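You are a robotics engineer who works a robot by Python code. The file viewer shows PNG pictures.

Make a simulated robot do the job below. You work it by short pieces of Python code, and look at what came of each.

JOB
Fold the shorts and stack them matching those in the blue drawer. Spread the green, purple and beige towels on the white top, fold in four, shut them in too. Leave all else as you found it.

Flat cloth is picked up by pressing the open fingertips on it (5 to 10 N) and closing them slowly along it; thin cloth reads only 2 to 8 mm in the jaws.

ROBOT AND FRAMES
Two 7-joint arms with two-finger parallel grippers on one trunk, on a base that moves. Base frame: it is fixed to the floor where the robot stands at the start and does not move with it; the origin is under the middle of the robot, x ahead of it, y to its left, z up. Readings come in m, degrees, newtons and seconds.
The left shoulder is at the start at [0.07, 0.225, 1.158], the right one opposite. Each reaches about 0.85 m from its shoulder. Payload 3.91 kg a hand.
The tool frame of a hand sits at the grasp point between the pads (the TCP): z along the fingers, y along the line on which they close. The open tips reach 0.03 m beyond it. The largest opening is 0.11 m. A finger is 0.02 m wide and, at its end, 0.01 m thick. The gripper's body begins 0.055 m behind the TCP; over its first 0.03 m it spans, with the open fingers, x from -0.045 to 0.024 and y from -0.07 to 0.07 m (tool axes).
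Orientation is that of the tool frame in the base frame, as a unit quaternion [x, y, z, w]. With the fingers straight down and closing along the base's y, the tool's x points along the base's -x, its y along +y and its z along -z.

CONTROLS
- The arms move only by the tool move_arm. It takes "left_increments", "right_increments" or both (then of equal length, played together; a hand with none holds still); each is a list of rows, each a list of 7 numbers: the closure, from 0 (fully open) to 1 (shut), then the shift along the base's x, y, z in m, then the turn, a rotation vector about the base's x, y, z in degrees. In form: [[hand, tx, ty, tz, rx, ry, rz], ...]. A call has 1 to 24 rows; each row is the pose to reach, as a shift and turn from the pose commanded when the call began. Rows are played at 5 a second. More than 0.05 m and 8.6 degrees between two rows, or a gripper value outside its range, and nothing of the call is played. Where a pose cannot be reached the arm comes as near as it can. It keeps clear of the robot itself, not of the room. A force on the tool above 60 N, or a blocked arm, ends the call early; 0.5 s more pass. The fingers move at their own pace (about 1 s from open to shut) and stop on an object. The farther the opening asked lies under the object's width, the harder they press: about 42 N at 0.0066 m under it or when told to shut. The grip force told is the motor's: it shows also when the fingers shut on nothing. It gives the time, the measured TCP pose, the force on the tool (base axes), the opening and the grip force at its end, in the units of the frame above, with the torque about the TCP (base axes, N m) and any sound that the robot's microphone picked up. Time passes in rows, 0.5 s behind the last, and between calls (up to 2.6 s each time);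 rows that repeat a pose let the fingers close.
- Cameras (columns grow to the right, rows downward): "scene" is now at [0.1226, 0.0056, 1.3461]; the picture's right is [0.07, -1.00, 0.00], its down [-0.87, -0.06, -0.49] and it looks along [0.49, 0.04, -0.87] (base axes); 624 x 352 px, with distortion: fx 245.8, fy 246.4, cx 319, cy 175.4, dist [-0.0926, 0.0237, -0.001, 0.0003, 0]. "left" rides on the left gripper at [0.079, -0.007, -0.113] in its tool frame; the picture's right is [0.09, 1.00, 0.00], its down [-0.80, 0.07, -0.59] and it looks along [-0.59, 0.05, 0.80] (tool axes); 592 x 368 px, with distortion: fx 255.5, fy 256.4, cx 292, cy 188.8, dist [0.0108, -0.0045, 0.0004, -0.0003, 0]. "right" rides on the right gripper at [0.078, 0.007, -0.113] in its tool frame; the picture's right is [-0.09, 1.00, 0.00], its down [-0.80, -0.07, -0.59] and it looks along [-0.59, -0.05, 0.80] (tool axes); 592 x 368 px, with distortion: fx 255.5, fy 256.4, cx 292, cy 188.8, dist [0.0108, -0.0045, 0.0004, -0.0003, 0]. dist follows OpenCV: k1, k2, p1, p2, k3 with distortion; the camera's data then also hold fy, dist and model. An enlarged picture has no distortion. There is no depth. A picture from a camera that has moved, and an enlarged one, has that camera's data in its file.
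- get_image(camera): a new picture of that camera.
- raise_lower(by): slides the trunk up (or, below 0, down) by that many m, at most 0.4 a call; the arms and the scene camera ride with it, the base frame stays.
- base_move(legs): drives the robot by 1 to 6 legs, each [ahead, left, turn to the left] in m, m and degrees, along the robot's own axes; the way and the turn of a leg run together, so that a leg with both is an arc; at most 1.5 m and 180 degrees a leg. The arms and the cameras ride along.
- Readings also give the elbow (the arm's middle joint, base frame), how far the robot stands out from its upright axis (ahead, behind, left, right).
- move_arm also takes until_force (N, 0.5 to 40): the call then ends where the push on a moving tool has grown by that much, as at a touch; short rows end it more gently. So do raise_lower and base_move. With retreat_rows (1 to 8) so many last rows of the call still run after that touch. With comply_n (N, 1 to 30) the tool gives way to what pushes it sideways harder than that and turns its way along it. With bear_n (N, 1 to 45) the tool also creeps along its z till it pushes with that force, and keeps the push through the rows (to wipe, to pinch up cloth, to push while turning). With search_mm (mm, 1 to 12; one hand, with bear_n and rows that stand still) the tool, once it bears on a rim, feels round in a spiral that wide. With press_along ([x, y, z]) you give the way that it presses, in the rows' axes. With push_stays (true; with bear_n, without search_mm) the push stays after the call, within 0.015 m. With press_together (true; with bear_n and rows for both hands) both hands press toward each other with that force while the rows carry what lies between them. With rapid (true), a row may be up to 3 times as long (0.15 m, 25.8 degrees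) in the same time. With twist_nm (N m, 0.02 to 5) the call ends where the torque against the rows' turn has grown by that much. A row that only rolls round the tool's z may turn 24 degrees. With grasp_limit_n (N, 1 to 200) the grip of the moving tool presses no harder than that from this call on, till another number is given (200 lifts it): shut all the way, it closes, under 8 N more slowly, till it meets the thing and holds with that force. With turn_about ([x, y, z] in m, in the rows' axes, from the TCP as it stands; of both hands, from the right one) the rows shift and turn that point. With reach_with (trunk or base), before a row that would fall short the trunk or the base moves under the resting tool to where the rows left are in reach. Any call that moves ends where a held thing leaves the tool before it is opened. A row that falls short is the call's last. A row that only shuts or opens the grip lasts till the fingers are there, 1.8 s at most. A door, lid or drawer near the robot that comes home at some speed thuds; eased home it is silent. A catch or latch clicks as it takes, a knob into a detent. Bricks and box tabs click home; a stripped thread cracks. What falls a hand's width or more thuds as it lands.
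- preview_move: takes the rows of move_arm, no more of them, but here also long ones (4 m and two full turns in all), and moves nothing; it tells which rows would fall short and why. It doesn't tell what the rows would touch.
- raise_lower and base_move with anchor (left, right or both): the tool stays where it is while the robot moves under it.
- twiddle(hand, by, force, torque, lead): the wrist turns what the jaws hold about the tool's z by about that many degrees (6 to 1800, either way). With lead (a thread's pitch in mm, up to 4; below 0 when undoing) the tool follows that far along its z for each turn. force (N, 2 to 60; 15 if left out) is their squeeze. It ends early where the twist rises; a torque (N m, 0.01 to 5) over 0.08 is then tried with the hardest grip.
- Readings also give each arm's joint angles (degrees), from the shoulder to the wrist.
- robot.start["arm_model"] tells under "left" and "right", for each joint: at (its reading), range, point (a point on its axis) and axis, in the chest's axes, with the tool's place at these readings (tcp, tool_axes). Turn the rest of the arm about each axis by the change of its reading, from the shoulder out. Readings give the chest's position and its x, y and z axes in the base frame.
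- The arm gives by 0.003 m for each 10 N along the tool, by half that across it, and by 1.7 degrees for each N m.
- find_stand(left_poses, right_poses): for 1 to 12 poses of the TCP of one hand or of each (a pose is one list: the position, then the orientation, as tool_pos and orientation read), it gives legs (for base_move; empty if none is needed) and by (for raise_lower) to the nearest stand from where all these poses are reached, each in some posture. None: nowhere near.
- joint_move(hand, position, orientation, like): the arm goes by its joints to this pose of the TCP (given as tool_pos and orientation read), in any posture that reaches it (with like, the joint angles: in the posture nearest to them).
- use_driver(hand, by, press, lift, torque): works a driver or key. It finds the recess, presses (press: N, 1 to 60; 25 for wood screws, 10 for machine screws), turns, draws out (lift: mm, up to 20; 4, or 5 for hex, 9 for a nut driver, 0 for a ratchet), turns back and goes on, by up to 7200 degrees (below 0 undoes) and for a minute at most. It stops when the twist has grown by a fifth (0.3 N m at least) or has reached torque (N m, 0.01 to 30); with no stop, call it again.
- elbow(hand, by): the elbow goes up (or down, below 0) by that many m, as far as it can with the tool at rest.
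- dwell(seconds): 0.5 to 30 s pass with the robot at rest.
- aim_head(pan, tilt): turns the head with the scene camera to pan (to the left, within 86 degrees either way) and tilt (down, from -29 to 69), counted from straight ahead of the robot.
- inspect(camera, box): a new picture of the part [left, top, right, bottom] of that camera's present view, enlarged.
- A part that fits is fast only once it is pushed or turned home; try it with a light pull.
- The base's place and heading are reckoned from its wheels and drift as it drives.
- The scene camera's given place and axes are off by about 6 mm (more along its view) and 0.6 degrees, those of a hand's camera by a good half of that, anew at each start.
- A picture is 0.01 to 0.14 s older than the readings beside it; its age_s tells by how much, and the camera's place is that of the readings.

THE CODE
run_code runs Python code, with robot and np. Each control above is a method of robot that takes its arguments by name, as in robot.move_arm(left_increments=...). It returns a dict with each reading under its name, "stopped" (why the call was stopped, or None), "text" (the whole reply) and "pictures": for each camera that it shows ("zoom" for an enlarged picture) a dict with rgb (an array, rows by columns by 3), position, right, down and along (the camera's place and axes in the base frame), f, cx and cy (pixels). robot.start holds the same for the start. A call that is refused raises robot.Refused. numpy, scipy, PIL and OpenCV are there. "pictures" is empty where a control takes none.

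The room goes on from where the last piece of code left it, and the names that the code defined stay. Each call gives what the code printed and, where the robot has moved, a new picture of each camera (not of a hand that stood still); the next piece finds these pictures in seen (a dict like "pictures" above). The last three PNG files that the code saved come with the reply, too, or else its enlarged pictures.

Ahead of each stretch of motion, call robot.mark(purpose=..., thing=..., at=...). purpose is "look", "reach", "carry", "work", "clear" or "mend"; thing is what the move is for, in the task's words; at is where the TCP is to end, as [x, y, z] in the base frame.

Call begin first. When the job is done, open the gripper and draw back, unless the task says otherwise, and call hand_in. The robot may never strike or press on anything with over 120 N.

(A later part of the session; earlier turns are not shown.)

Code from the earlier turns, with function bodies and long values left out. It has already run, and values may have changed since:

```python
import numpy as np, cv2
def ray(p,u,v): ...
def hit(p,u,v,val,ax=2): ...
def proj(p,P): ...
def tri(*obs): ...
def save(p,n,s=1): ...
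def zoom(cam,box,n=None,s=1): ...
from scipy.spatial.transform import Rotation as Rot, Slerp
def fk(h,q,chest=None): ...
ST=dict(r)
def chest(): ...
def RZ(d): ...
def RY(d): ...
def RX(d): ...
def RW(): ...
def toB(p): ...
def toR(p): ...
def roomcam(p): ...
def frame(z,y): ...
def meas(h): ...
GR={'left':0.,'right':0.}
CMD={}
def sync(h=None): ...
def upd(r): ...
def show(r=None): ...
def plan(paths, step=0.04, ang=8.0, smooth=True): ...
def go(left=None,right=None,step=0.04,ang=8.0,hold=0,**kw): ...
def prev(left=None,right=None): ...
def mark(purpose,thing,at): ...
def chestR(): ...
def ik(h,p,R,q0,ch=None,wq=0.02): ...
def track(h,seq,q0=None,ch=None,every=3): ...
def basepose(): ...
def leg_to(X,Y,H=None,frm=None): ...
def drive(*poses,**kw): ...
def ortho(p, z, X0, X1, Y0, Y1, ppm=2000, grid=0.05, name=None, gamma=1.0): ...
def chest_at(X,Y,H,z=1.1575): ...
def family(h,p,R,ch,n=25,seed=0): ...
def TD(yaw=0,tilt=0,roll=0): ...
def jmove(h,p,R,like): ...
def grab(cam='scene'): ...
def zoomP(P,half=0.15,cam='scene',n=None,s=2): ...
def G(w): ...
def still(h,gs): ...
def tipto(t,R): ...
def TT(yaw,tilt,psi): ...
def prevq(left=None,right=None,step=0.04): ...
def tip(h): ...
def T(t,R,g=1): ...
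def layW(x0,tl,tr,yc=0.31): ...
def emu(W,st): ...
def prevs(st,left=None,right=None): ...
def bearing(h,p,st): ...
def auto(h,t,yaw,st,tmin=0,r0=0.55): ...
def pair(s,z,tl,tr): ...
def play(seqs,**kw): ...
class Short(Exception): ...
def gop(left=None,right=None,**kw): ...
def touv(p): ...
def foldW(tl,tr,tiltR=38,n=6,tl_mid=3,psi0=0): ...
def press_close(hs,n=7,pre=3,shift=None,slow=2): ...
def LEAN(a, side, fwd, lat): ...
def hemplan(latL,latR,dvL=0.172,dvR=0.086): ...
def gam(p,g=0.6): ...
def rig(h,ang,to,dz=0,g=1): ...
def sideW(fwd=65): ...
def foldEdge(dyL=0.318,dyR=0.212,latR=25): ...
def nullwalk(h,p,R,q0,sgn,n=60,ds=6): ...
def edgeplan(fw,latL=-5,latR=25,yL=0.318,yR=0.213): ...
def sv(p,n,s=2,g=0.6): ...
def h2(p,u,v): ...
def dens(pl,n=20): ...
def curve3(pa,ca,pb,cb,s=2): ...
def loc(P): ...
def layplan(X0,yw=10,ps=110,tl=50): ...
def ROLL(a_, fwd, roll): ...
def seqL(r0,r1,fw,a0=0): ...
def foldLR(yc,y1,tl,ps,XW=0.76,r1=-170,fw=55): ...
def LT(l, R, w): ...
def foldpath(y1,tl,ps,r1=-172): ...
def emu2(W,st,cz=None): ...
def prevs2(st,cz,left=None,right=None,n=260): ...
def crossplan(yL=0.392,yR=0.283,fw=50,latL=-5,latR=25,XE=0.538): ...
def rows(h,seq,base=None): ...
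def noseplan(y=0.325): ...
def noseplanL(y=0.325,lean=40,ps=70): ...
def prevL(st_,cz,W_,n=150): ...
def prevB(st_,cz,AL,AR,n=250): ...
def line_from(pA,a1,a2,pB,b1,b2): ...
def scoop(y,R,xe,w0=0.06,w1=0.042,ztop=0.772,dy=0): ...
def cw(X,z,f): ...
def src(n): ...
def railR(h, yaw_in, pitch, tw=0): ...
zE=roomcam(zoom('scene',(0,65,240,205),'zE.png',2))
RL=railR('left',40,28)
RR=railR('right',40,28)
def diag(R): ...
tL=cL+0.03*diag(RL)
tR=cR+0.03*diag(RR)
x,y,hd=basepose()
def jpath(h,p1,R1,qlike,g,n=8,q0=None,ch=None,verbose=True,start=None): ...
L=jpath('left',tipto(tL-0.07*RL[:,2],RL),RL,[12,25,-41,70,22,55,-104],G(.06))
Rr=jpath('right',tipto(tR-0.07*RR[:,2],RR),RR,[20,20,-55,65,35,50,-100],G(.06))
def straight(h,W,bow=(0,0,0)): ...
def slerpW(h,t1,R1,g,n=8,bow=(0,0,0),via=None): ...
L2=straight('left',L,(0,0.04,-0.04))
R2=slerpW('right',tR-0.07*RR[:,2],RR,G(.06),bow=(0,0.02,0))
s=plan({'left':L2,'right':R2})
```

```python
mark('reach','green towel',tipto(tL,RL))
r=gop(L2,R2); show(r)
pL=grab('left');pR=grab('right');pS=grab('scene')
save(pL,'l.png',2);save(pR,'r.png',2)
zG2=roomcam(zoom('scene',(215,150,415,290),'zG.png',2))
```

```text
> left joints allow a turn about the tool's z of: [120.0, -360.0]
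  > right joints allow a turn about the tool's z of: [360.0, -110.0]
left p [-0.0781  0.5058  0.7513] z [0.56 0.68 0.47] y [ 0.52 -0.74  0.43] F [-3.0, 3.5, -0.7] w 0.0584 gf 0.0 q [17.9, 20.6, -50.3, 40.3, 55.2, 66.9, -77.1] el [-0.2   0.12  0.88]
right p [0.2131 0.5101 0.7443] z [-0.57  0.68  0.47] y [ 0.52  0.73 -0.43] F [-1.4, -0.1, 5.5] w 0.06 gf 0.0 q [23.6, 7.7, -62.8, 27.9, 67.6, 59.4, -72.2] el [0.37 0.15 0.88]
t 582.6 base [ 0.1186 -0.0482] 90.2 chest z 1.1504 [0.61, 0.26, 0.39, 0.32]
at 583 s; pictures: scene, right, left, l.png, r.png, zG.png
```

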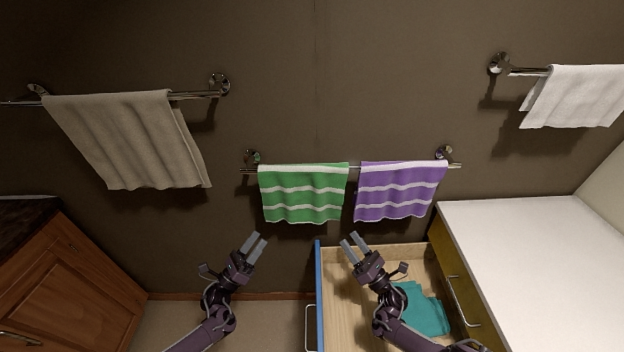

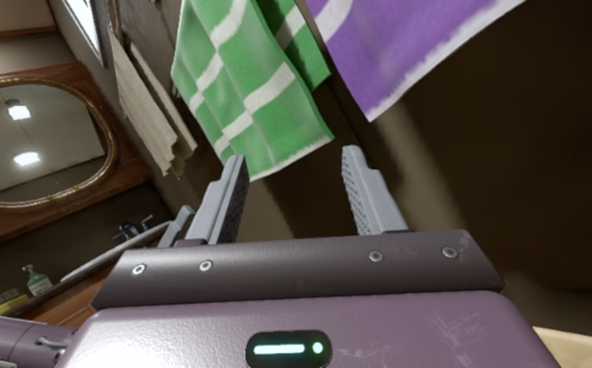

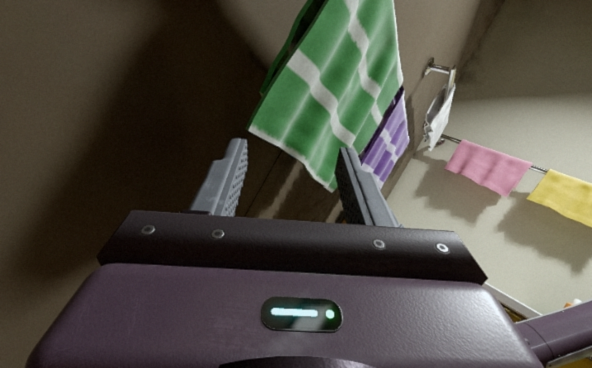

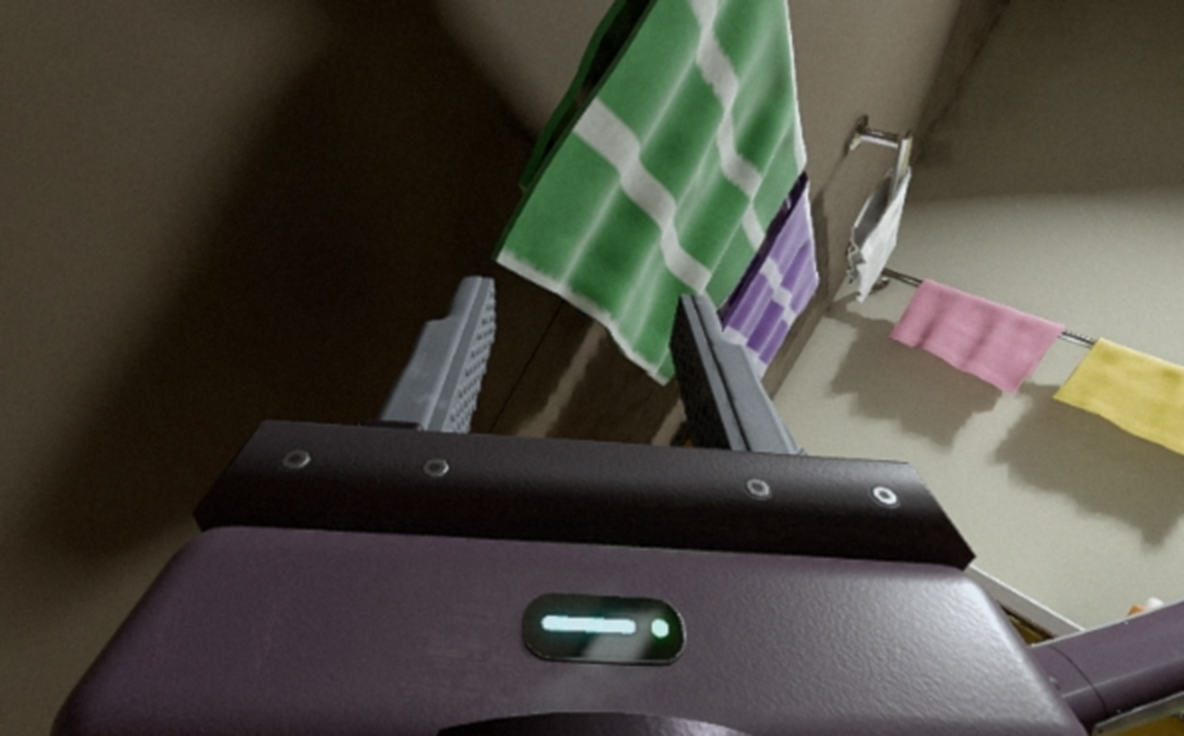

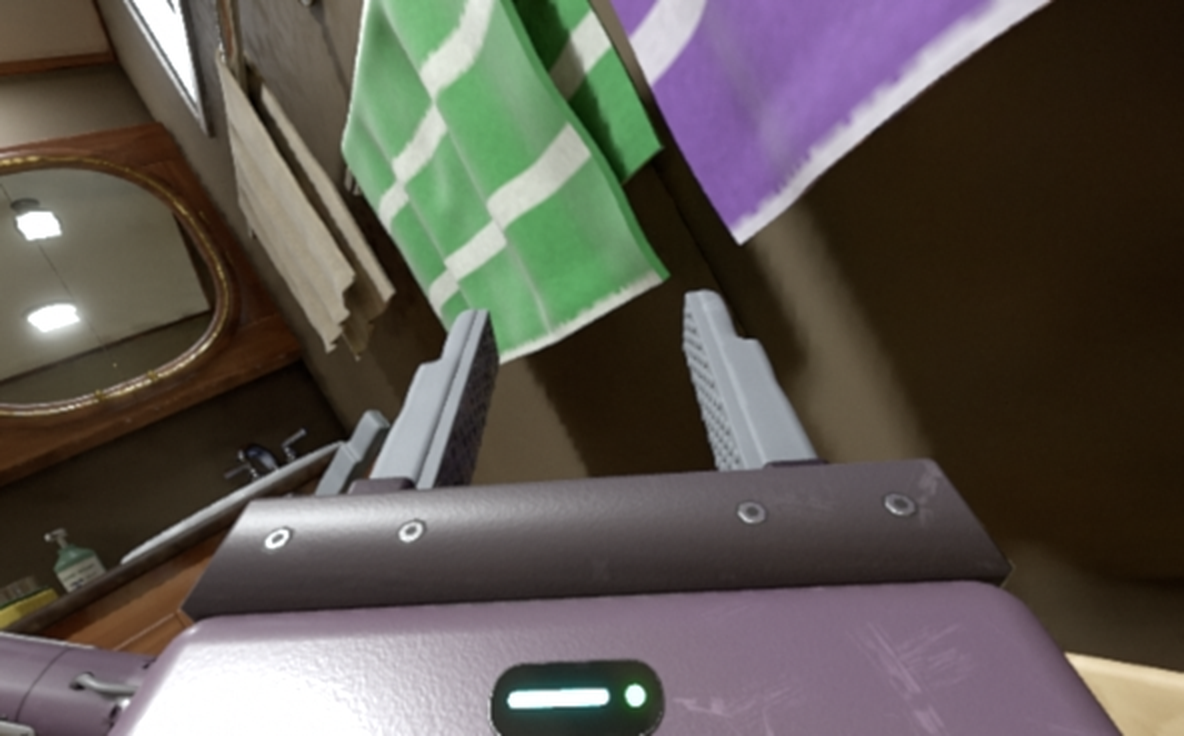

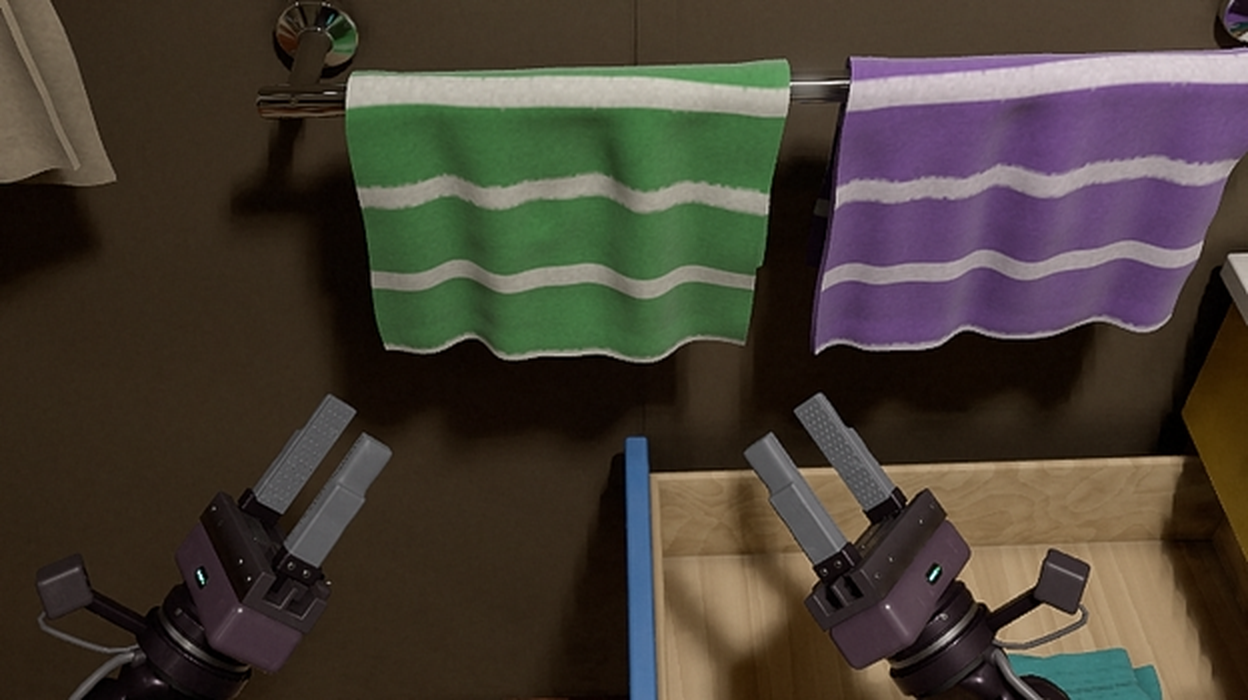

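```python
def ftips(h,off=0.004):
    p,R=meas(h); w=ST[h+'_grip_width']
    return [p+R[:,2]*0.03+s*R[:,1]*(w/2+off) for s in(-1,1)]
for h in('left','right'): print(h,(proj(zG2,ftips(h))*2).round(0))
for h,c in(('left',pL),('right',pR)): print(h,(proj(c,ftips(h))*2).round(0))
def corr(z,du,dv):
    q=dict(z); q['cx']=z['cx']+du/2; q['cy']=z['cy']+dv/2; return q
```

```text
left [[331. 409.]
 [366. 449.]]
right [[749. 451.]
 [797. 411.]]
left [[478. 300.]
 [687. 317.]]
right [[480. 317.]
 [695. 300.]]
at 583 s; pictures: none, as the robot has not moved
```

```python
zc=corr(zG2,11,-8)
cL,e=tri(h2(zc,387,348),h2(pL,497,259)); print('L',cL,e)
cR,e=tri(h2(zc,745,344),h2(pR,668,277)); print('R',cR,e)
print('back R',tri(h2(zc,763,264),h2(pR,662,148)))
PfL,e=tri(h2(zc,816,353),h2(pR,741,244)); print('purple L',PfL,e)
print('G top R',tri(h2(zc,788,95),h2(pL,805,165)))
for h,c in(('left',cL),('right',cR)):
    p,R=meas(h); print(h,'corner in tool',((c-p)@R).round(3))
print('beige',tri(h2(zE,1074,590),h2(pR,352,275)),tri(h2(zE,1110,601),h2(pR,394,292)),tri(h2(zE,582,616),h2(pR,330,352)))
```

```text
L [-0.0526  0.5785  0.7677] [0.0005087963173125146, 0.0005087963173123934]
R [0.1744 0.5902 0.7561] [0.0016564478776520599, 0.0016564478776520198]
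back R (array([0.1838, 0.6149, 0.8043]), [0.002915913986051634, 0.002915913986051671])
purple L [0.2191 0.5844 0.753 ] [0.002903211443548127, 0.0029032114435481203]
G top R (array([0.1902, 0.5877, 0.9637]), [0.0038737881300201205, 0.003873788130020034])
left corner in tool [-0.004 -0.033  0.071]
right corner in tool [-0.015  0.034  0.082]
beige (array([-0.1956,  0.5776,  0.9247]), [0.0038564874330663983, 0.0038564874330662036]) (array([-0.1926,  0.604 ,  0.8923]), [0.0032824210066222767, 0.0032824210066220477]) (array([-0.4731,  0.5629,  0.9209]), [0.0010878933023054252, 0.001087893302305151])
at 583 s; pictures: none, as the robot has not moved
```

```python
tL=cL+0.031*diag(RL); tR=cR+0.031*diag(RR)+[0,-0.003,0]
L=[T(tL-0.04*RL[:,2],RL,G(.06)),T(tL,RL,G(.06))]
Rr=[T(tR-0.04*RR[:,2],RR,G(.06)),T(tR,RR,G(.06))]
r=gop(L,Rr,step=0.025); show(r)
pL=grab('left');pR=grab('right')
save(pL,'l.png',2);save(pR,'r.png',2)
zG2=roomcam(zoom('scene',(215,150,415,290),'zG.png',2))
```

```text
> left joints allow a turn about the tool's z of: [110.0, -350.0]
  > right joints allow a turn about the tool's z of: [350.0, -80.0]
left p [-0.0454  0.5589  0.7725] z [0.57 0.68 0.47] y [ 0.52 -0.74  0.43] F [-2.9, 4.1, -0.2] w 0.0584 gf 0.0 q [25.7, 16.0, -52.8, 34.9, 50.4, 63.8, -79.8] el [-0.17  0.16  0.89]
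right p [0.1668 0.5675 0.7607] z [-0.57  0.68  0.47] y [ 0.52  0.73 -0.43] F [-1.5, 1.4, 5.0] w 0.06 gf 0.0 q [31.4, -2.5, -52.3, 16.6, 50.3, 66.9, -85.8] el [0.31 0.19 0.9 ]
t 584.3 base [ 0.1186 -0.0482] 90.2 chest z 1.1504 [0.66, 0.26, 0.37, 0.29]
at 584 s; pictures: scene, right, left, l.png, r.png, zG.png
```

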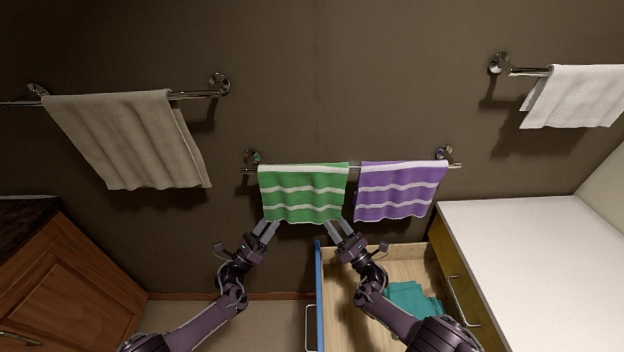

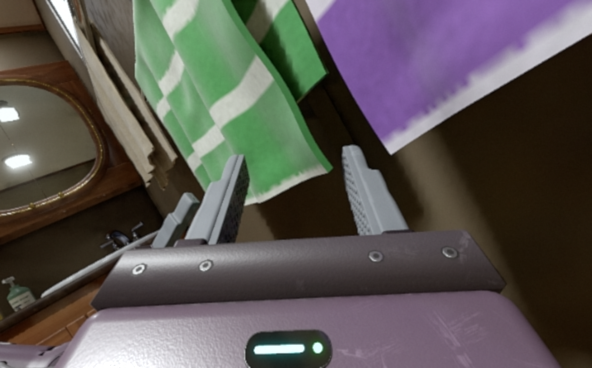

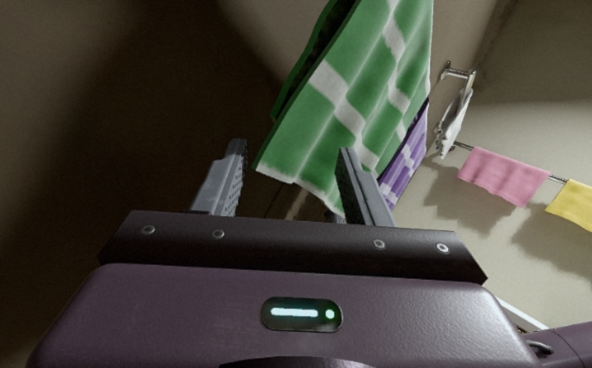

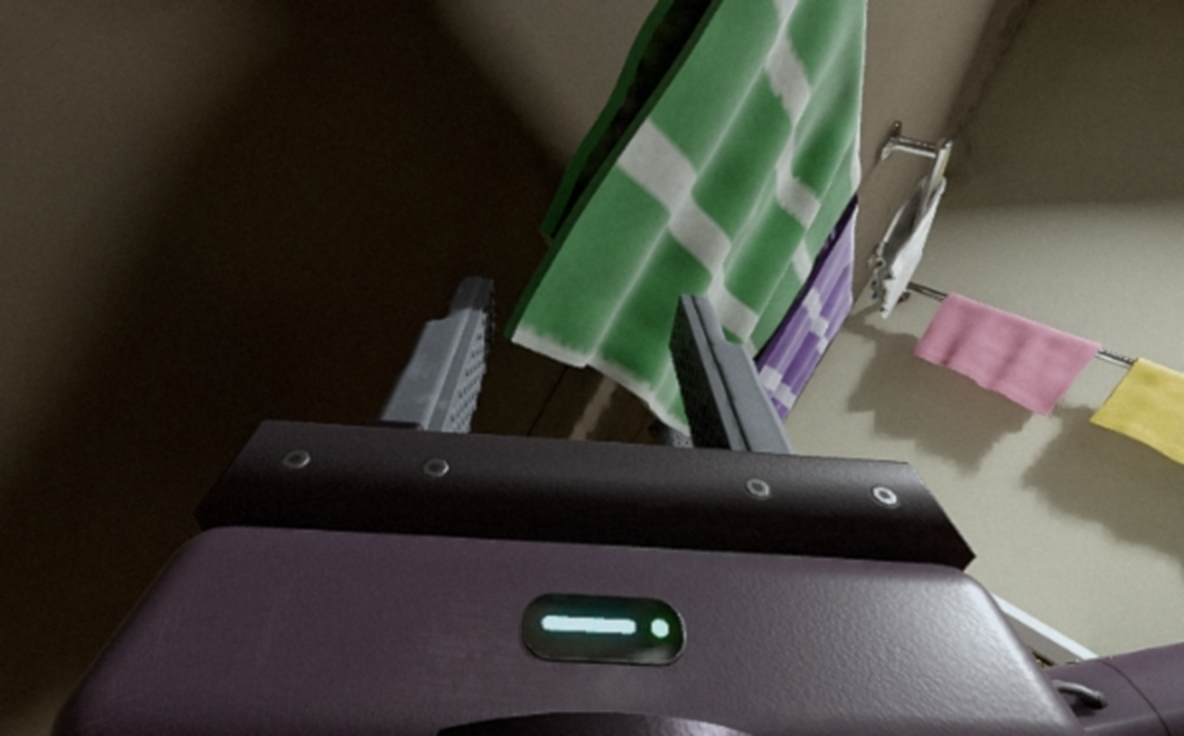

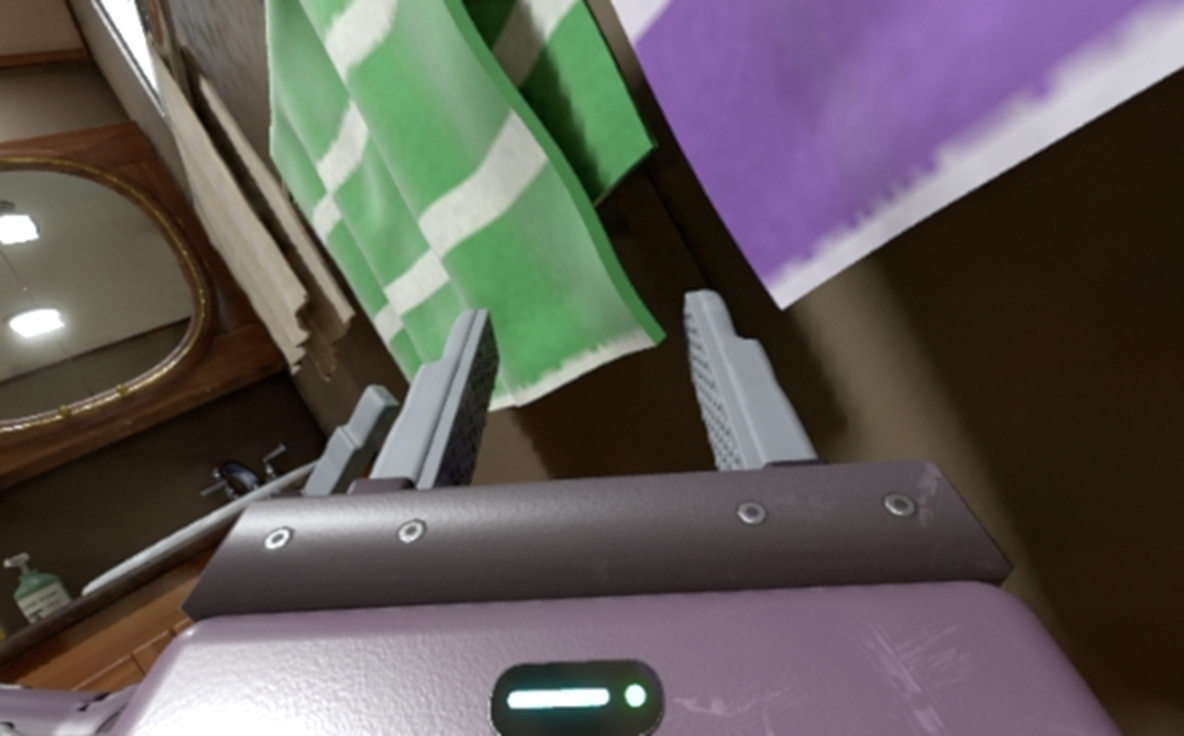

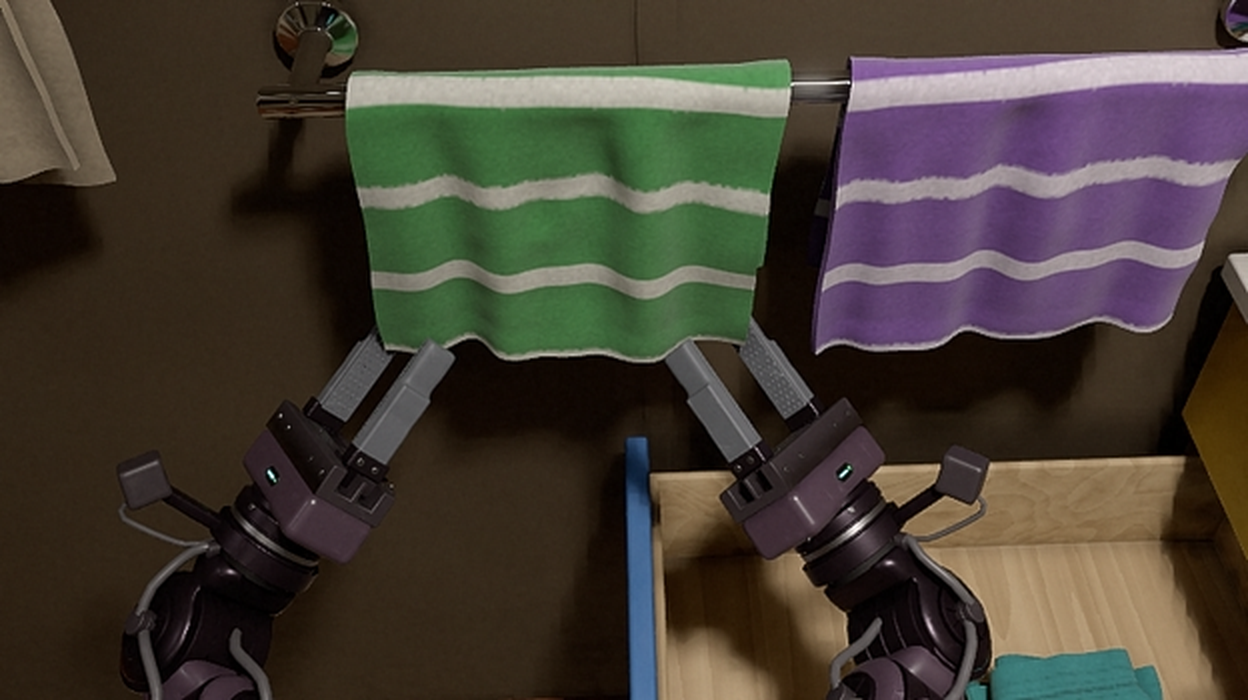

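```python
mark('reach','green towel',tipto(tL,RL))
L=[T(tL+[0.001,0.002,0.005],RL,1)];Rr=[T(tR+[-0.001,0.002,0.006],RR,1)]
r=gop(L,Rr,step=0.0022,hold=3); show(r)
pL=grab('left');pR=grab('right')
save(pL,'l.png',2);save(pR,'r.png',2)
zG2=roomcam(zoom('scene',(215,150,415,290),'zG.png',2))
```

```text
> left joints allow a turn about the tool's z of: [110.0, -350.0]
  > right joints allow a turn about the tool's z of: [350.0, -90.0]
left p [-0.0447  0.5607  0.7776] z [0.56 0.68 0.47] y [ 0.52 -0.73  0.44] F [-4.0, 4.1, -0.2] w 0.0029 gf 41.8 q [25.8, 17.0, -54.2, 36.8, 50.9, 61.8, -79.3] el [-0.18  0.16  0.89]
right p [0.1662 0.5688 0.7678] z [-0.57  0.68  0.47] y [ 0.52  0.73 -0.43] F [-1.0, 2.5, 5.1] w 0.0027 gf 42.3 q [31.5, -1.5, -56.4, 18.2, 54.6, 63.1, -81.7] el [0.32 0.19 0.9 ]
t 586.3 base [ 0.1186 -0.0482] 90.2 chest z 1.1504 [0.65, 0.26, 0.37, 0.29]
at 586 s; pictures: scene, right, left, l.png, r.png, zG.png
```

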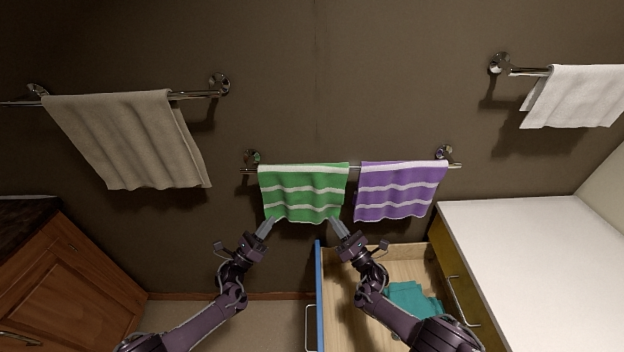

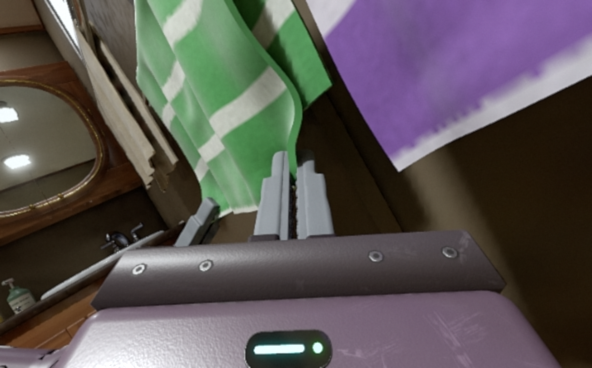

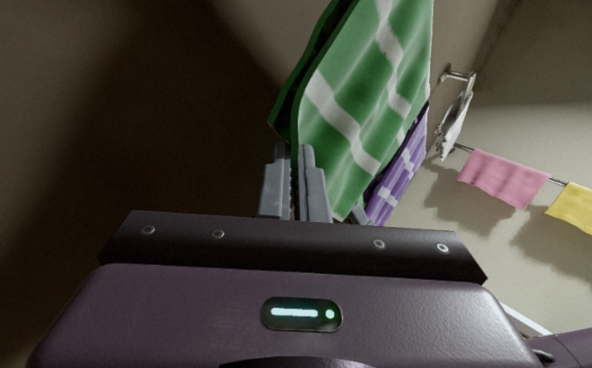

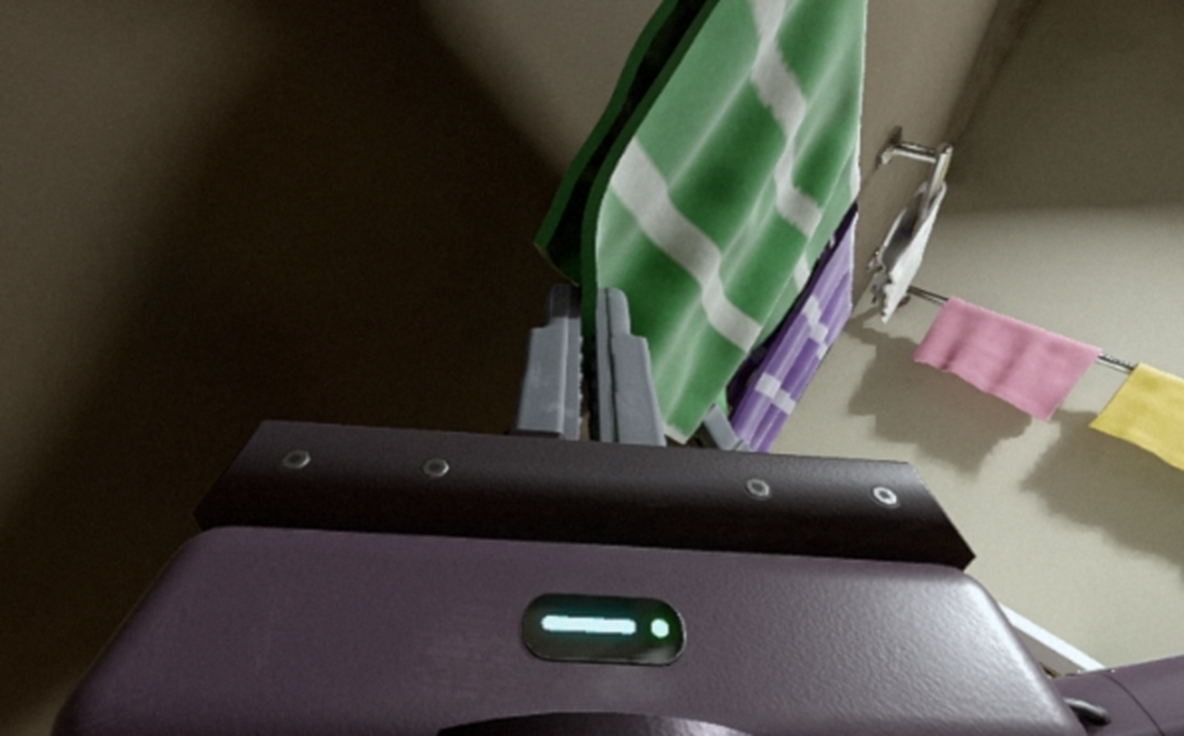

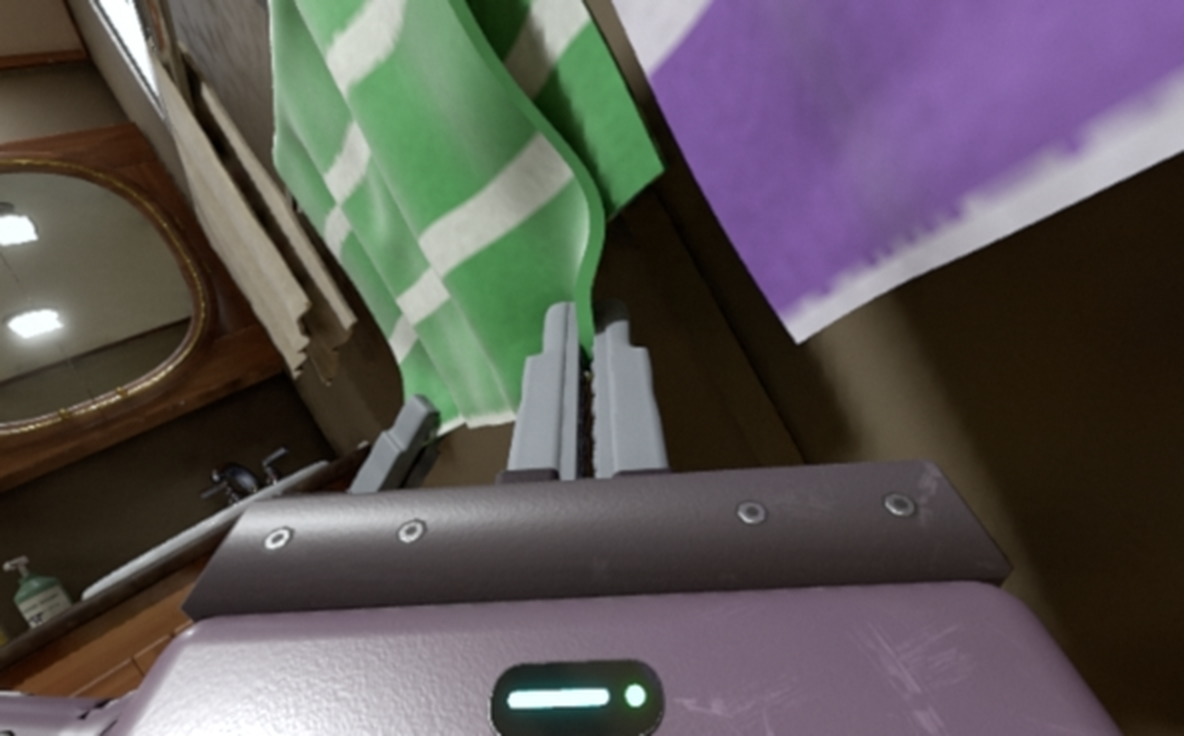

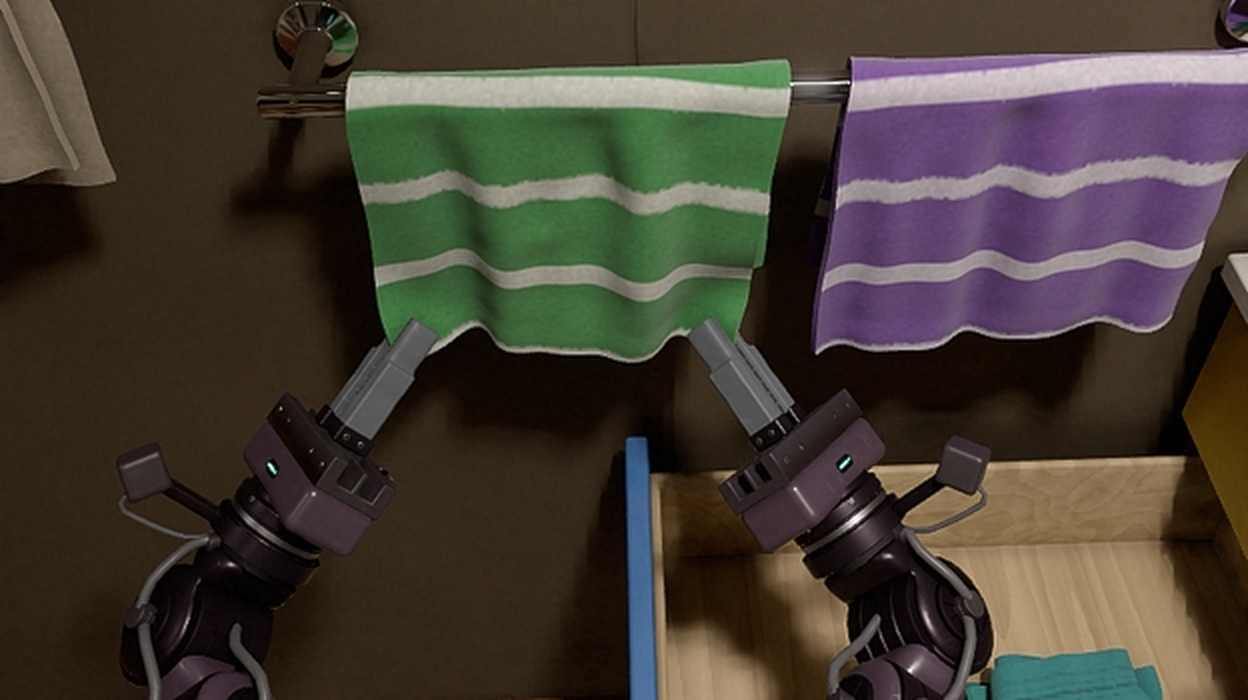

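```python
def HL(a,fwd,roll=0): return ROLL(a,fwd,roll)
def HR(a,fwd,roll=0): return ROLL(a,fwd,180-roll)
print((RL.T@HL(50,118,51)).round(2))
def offrail(xc,hd,hw,pts):
    L=[];Rr=[]
    for Y,z,yi,fwd,roll in pts:
        L.append(T([xc-hw,Y,z],HL(hd-yi,fwd,roll),1)); Rr.append(T([xc+hw,Y,z],HR(hd+yi,fwd,roll),1))
    return L,Rr
L,Rr=offrail(0.061,90,0.094,[(0.51,0.82,40,108,42)])
L_,R_=offrail(0.061,90,0.096,[(0.43,0.93,38,95,25),(0.40,1.10,35,85,10)])
L+=L_;Rr+=R_
print(prevq(L,Rr))
s=plan({'left':L,'right':Rr}); print(len(s['left']))
qe={}
for h in s: print(h); qe[h]=track(h,s[h],every=3)
```

```text
[[ 0.99  0.17  0.  ]
 [-0.17  0.99  0.  ]
 [-0.   -0.    1.  ]]
left hand would fall short: row 10, 11 (row 10: joint 4, 5 at its end (1 is at the shoulder); short by 0.014 m and 1.0 degrees; the last pose is in reach with the trunk moved by 0.1 m; with reach_with the robot looks for a place from which the rows are in reach)
right hand would fall short: row 10, 11 (row 10: the arm would meet the robot's body; short by 0.038 m and 4.0 degrees; the last pose is in reach with the trunk moved by 0.1 m; with reach_with the robot looks for a place from which the rows are in reach)
11
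left
0 [-0.05  0.53  0.79] [ 22.  29. -61.  56.  49.  50. -77.] err 0.6 0.3 el [-0.24  0.13  0.9 ]
3 [-0.05  0.46  0.85] [ 14.  57. -65.  97.  41.  27. -72.] err 0.2 0.1 el [-0.35  0.08  0.98]
6 [-0.05  0.4   0.95] [ 12.  82. -63. 129.  38.   7. -59.] err 0.1 0.1 el [-0.4   0.05  1.09]
9 [-0.05  0.38  1.06] [ 13. 105. -47. 144.  32.  -3. -29.] err 11.2 3.6 el [-0.4   0.02  1.22]
10 [-0.05  0.38  1.1 ] [-15. 147. -30. 144.  67.  -8.  -5.] err 16.9 5.6 el [-0.28  0.11  1.38]
right
0 [0.17 0.54 0.78] [ 26.  16. -70.  49.  52.  43. -82.] err 1.1 0.6 el [0.41 0.16 0.89]
3 [0.17 0.46 0.85] [ 23.  44. -76.  98.  42.  16. -81.] err 0.2 0.1 el [0.54 0.12 0.94]
6 [0.18 0.4  0.95] [ 23.  60. -73. 130.  36.  -8. -75.] err 0.1 0.1 el [0.59 0.09 1.  ]
9 [0.17 0.38 1.06] [ 40.  68. -71. 144.  23. -29. -51.] err 16.4 3.4 el [0.62 0.11 1.06]
10 [0.17 0.38 1.1 ] [ 52.  71. -65. 144.   3. -30. -26.] err 32.7 5.9 el [0.62 0.12 1.09]
at 586 s; pictures: scene
```

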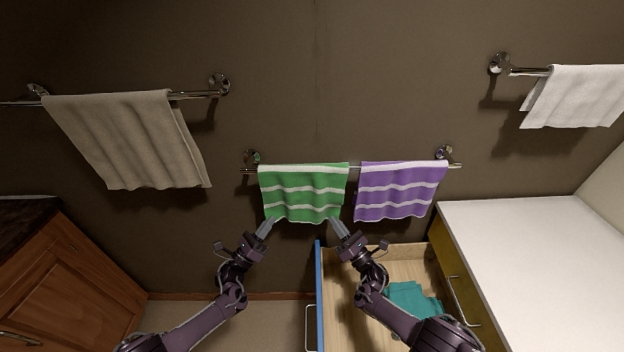

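```python
def pair(pts,yc,hw,aL=-30,aR=38):
    L=[];Rr=[]
    for q in pts:
        X,z,fwd=q[:3]; al=q[3] if len(q)>3 else aL; ar=q[4] if len(q)>4 else aR
        L.append(T([X,yc+hw,z],HL(al,fwd),1)); Rr.append(T([X,yc-hw,z],HR(ar,fwd),1))
    return L,Rr
sweep=[(0.96,1.15,85,-20,38),(0.90,1.10,80,-20,38),(0.75,0.95,65,-25,38),(0.572,0.772,45),(0.53,0.75,45),(0.54,0.78,45),(0.50,0.85,42),(0.49,0.92,38),(0.53,0.95,32),(0.62,0.91,25),(0.69,0.83,18),(0.72,0.775,15)]
for st in[(0.2,-0.03,15),(0.16,0.0,12),(0.2,-0.08,22),(0.24,-0.1,25)]:
  for cz in(1.2,1.3):
    L,Rr=pair(sweep,0.24,0.096)
    print(st,cz,prevs2(st,cz,L,Rr,500))
```

```text
(0.2, -0.03, 15) 1.2 right : row 8, 12 (row 8: the arm would meet the robot's body; short by 0.066 m and 4.0 degrees; another posture of the arm reaches the last pose)
(0.2, -0.03, 15) 1.3 right : row 11 (row 11: the arm would meet the robot's body; short by 0.036 m and 2.0 degrees; another posture of the arm reaches the last pose)
(0.16, 0.0, 12) 1.2 right : row 11, 12 (row 11: the arm would meet the robot's body; short by 0.024 m and 2.0 degrees; another posture of the arm reaches the last pose)
(0.16, 0.0, 12) 1.3 every row is in reach
(0.2, -0.08, 22) 1.2 right : row 8, 12 (row 8: the arm would meet the robot's body; short by 0.034 m and 2.0 degrees; another posture of the arm reaches the last pose)
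(0.2, -0.08, 22) 1.3 right : row 11 (row 11: the arm would meet the robot's body; short by 0.042 m and 2.0 degrees; another posture of the arm reaches the last pose)
(0.24, -0.1, 25) 1.2 right : row 7, 8, 9, 12 (row 7: the arm would meet the robot's body; short by 0.024 m and 1.0 degrees; another posture of the arm reaches the last pose)
(0.24, -0.1, 25) 1.3 right : row 8 (row 8: the arm would meet the robot's body; short by 0.01 m and 1.0 degrees; another posture of the arm reaches the last pose)
at 586 s; pictures: scene
```

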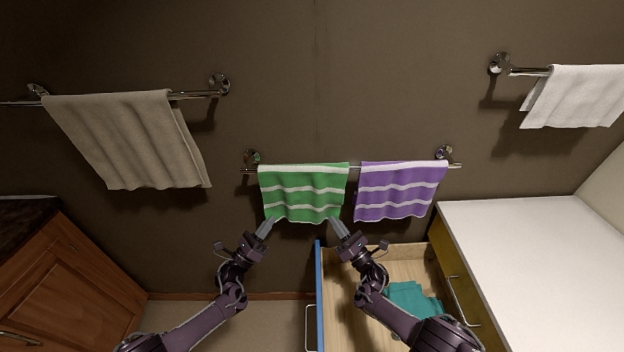

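```python
L,Rr=offrail(0.061,90,0.094,[(0.515,0.82,40,108,40)])
L_,R_=offrail(0.061,90,0.096,[(0.46,0.92,38,97,25),(0.455,1.04,35,90,12),(0.47,1.16,33,88,5)])
L+=L_;Rr+=R_
print(prevq(L,Rr))
s=plan({'left':L,'right':Rr}); print(len(s['left']))
for h in s: print(h); qe[h]=track(h,s[h],every=3)
for st in[(0.15,-0.02,12),(0.17,-0.03,14),(0.15,0.0,10)]:
  for yc in(0.22,0.24):
    L2,R2=pair([q[:3]+((q[3] if len(q)>3 else -30),48) for q in sweep],yc,0.096)
    print(st,yc,prevs2(st,1.3,L2,R2,500))
```

```text
every row is in reach
13
left
0 [-0.05  0.54  0.79] [ 22.  27. -60.  53.  49.  51. -77.] err 0.5 0.3 el [-0.23  0.14  0.9 ]
3 [-0.05  0.48  0.84] [ 16.  52. -64.  91.  41.  30. -70.] err 0.2 0.1 el [-0.33  0.09  0.96]
6 [-0.05  0.44  0.94] [ 15.  75. -61. 122.  35.   9. -58.] err 0.1 0.1 el [-0.39  0.06  1.06]
9 [-0.05  0.43  1.05] [ 24.  91. -52. 138.  23.  -9. -31.] err 0.2 0.1 el [-0.41  0.04  1.15]
12 [-0.05  0.44  1.16] [ 38.  95. -34. 140.  -3. -14.   1.] err 0.3 0.2 el [-0.41  0.03  1.17]
right
0 [0.17 0.54 0.78] [ 27.  14. -69.  46.  53.  45. -81.] err 1.1 0.6 el [0.4  0.16 0.89]
3 [0.17 0.48 0.84] [ 24.  40. -76.  91.  43.  19. -79.] err 0.2 0.1 el [0.52 0.13 0.93]
6 [0.18 0.44 0.94] [ 26.  57. -73. 122.  34.  -5. -71.] err 0.1 0.1 el [0.58 0.11 0.99]
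9 [0.17 0.43 1.05] [ 36.  63. -63. 138.  19. -29. -48.] err 0.3 0.2 el [0.6  0.12 1.03]
12 [0.17 0.44 1.16] [ 56.  61. -48. 140. -20. -40.  -6.] err 0.6 0.5 el [0.6  0.16 1.07]
(0.15, -0.02, 12) 0.22 every row is in reach
(0.15, -0.02, 12) 0.24 every row is in reach
(0.17, -0.03, 14) 0.22 every row is in reach
(0.17, -0.03, 14) 0.24 right : row 11 (row 11: the arm would meet the robot's body; short by 0.012 m and 1.0 degrees; another posture of the arm reaches the last pose)
(0.15, 0.0, 10) 0.22 every row is in reach
(0.15, 0.0, 10) 0.24 every row is in reach
at 586 s; pictures: scene
```

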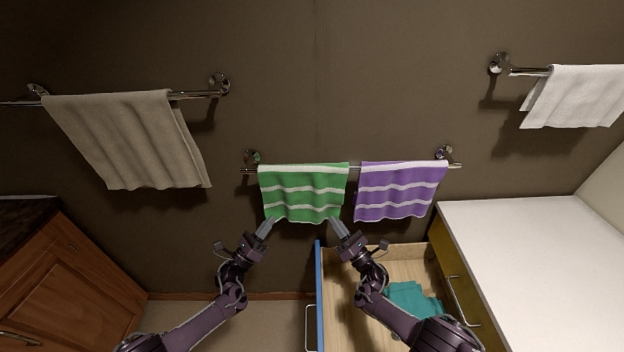

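```python
mark('carry','green towel',[0.061,0.44,1.31])
r=gop(L,Rr); show(r)
r=upd(robot.raise_lower(by=0.15)); sync(); show(r)
p=grab('scene'); save(p,'s.png',2)
```

```text
> left joints allow a turn about the tool's z of: [170.0, -170.0]
  > right joints allow a turn about the tool's z of: [170.0, -180.0]
left p [-0.0509  0.4453  1.1606] z [ 0.54  0.84 -0.04] y [ 0.09 -0.02  1.  ] F [-1.4, 5.0, -2.0] w 0.0027 gf 42.2 q [51.5, 93.8, -47.2, 140.9, -4.3, -14.9, 0.6] el [-0.41  0.03  1.17]
right p [0.1723 0.4451 1.1606] z [-0.55  0.84 -0.03] y [ 0.09  0.02 -1.  ] F [-0.3, 1.3, 6.2] w 0.0027 gf 42.1 q [97.8, 67.6, -92.2, 140.0, -7.9, -38.5, 3.7] el [0.61 0.15 1.17]
t 591.1 base [ 0.1186 -0.0482] 90.2 chest z 1.1527 [0.52, 0.26, 0.6, 0.56]
left p [-0.0509  0.4453  1.3101] z [ 0.54  0.84 -0.04] y [ 0.09 -0.02  1.  ] F [-1.8, 5.3, -0.1] w 0.0027 gf 42.3 q [43.5, 94.5, -38.8, 140.9, -4.0, -14.8, 1.5] el [-0.41  0.03  1.32]
right p [0.1724 0.4456 1.3094] z [-0.55  0.84 -0.04] y [ 0.09  0.02 -1.  ] F [0.5, 2.9, 4.6] w 0.0027 gf 41.8 q [99.5, 67.6, -93.2, 140.0, -8.3, -38.4, 4.7] el [0.61 0.15 1.32]
t 593.7 base [ 0.1186 -0.0482] 90.2 chest z 1.2996 [0.52, 0.26, 0.6, 0.56]
at 594 s; pictures: scene, right, left, s.png
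```

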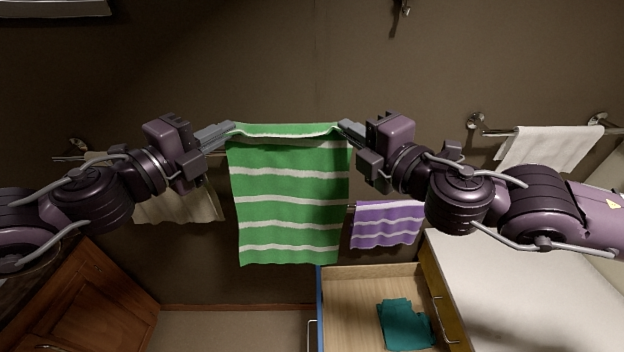

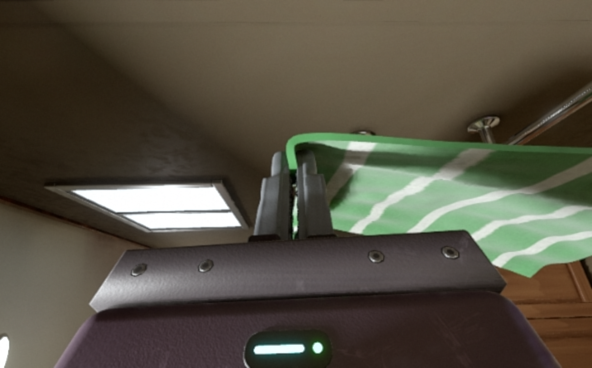

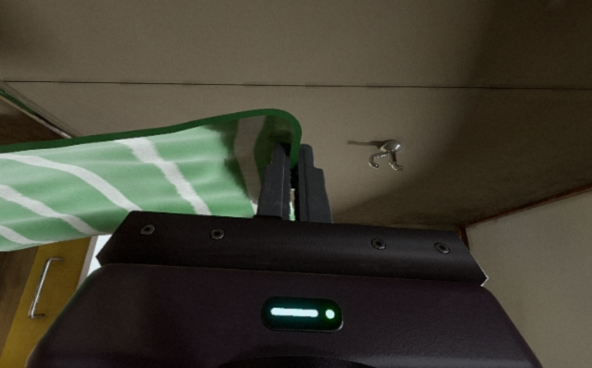

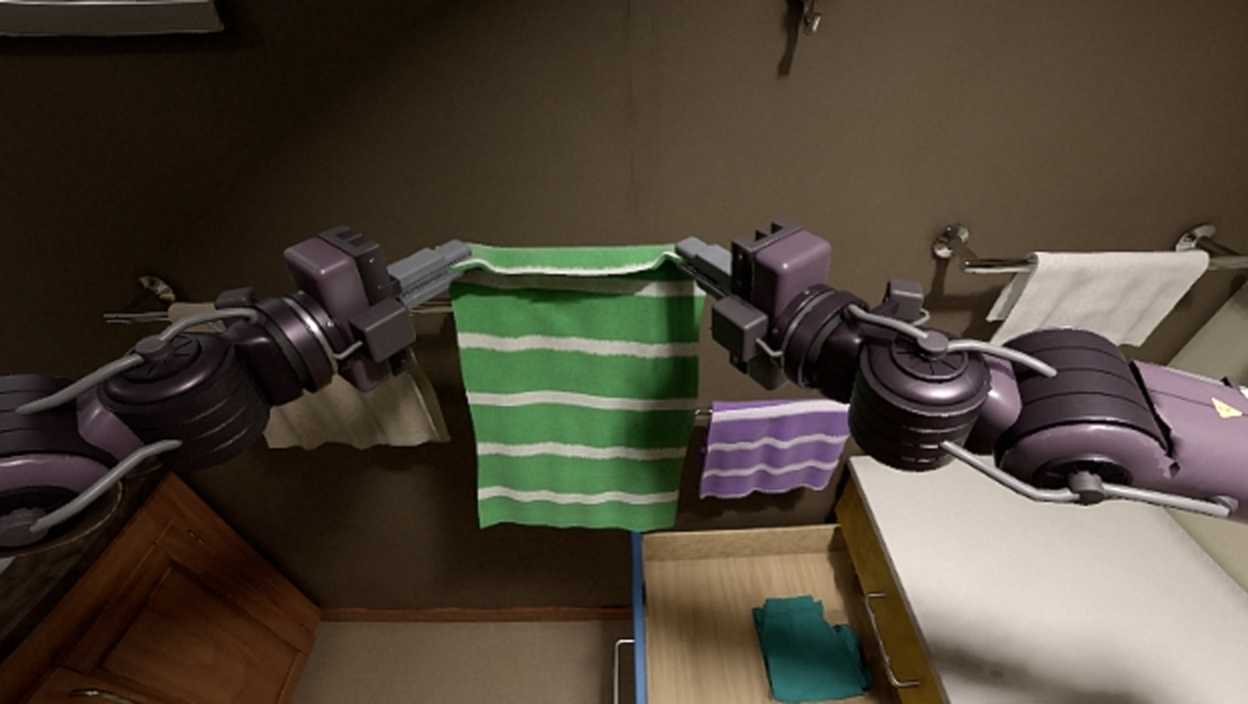

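```python
pHang=grab('scene'); hangTips=(tip('left'),tip('right'))
mark('carry','green towel',[0.65,0.1,1.31])
r=drive((0.15,-0.02,13)); show(r)
r=upd(robot.aim_head(pan=14,tilt=52)); sync()
p=grab('scene'); save(p,'s.png',2)
```

```text
left p [0.605  0.2354 1.3102] z [ 0.92 -0.38 -0.04] y [ 0.   -0.09  1.  ] F [4.4, 2.7, -0.3] w 0.0027 gf 41.7 q [43.5, 94.6, -38.8, 141.0, -3.9, -14.8, 1.5] el [0.13 0.51 1.32]
right p [0.6451 0.0155 1.3105] z [ 0.72  0.69 -0.03] y [ 0.04 -0.08 -1.  ] F [2.5, 0.0, 5.0] w 0.0027 gf 42.4 q [99.5, 67.6, -93.2, 140.0, -8.4, -38.4, 4.9] el [ 0.44 -0.47  1.32]
t 600.2 base [ 0.1491 -0.0201] 10.2 chest z 1.2996 [0.52, 0.26, 0.6, 0.56]
at 601 s; pictures: scene, right, left, s.png
```

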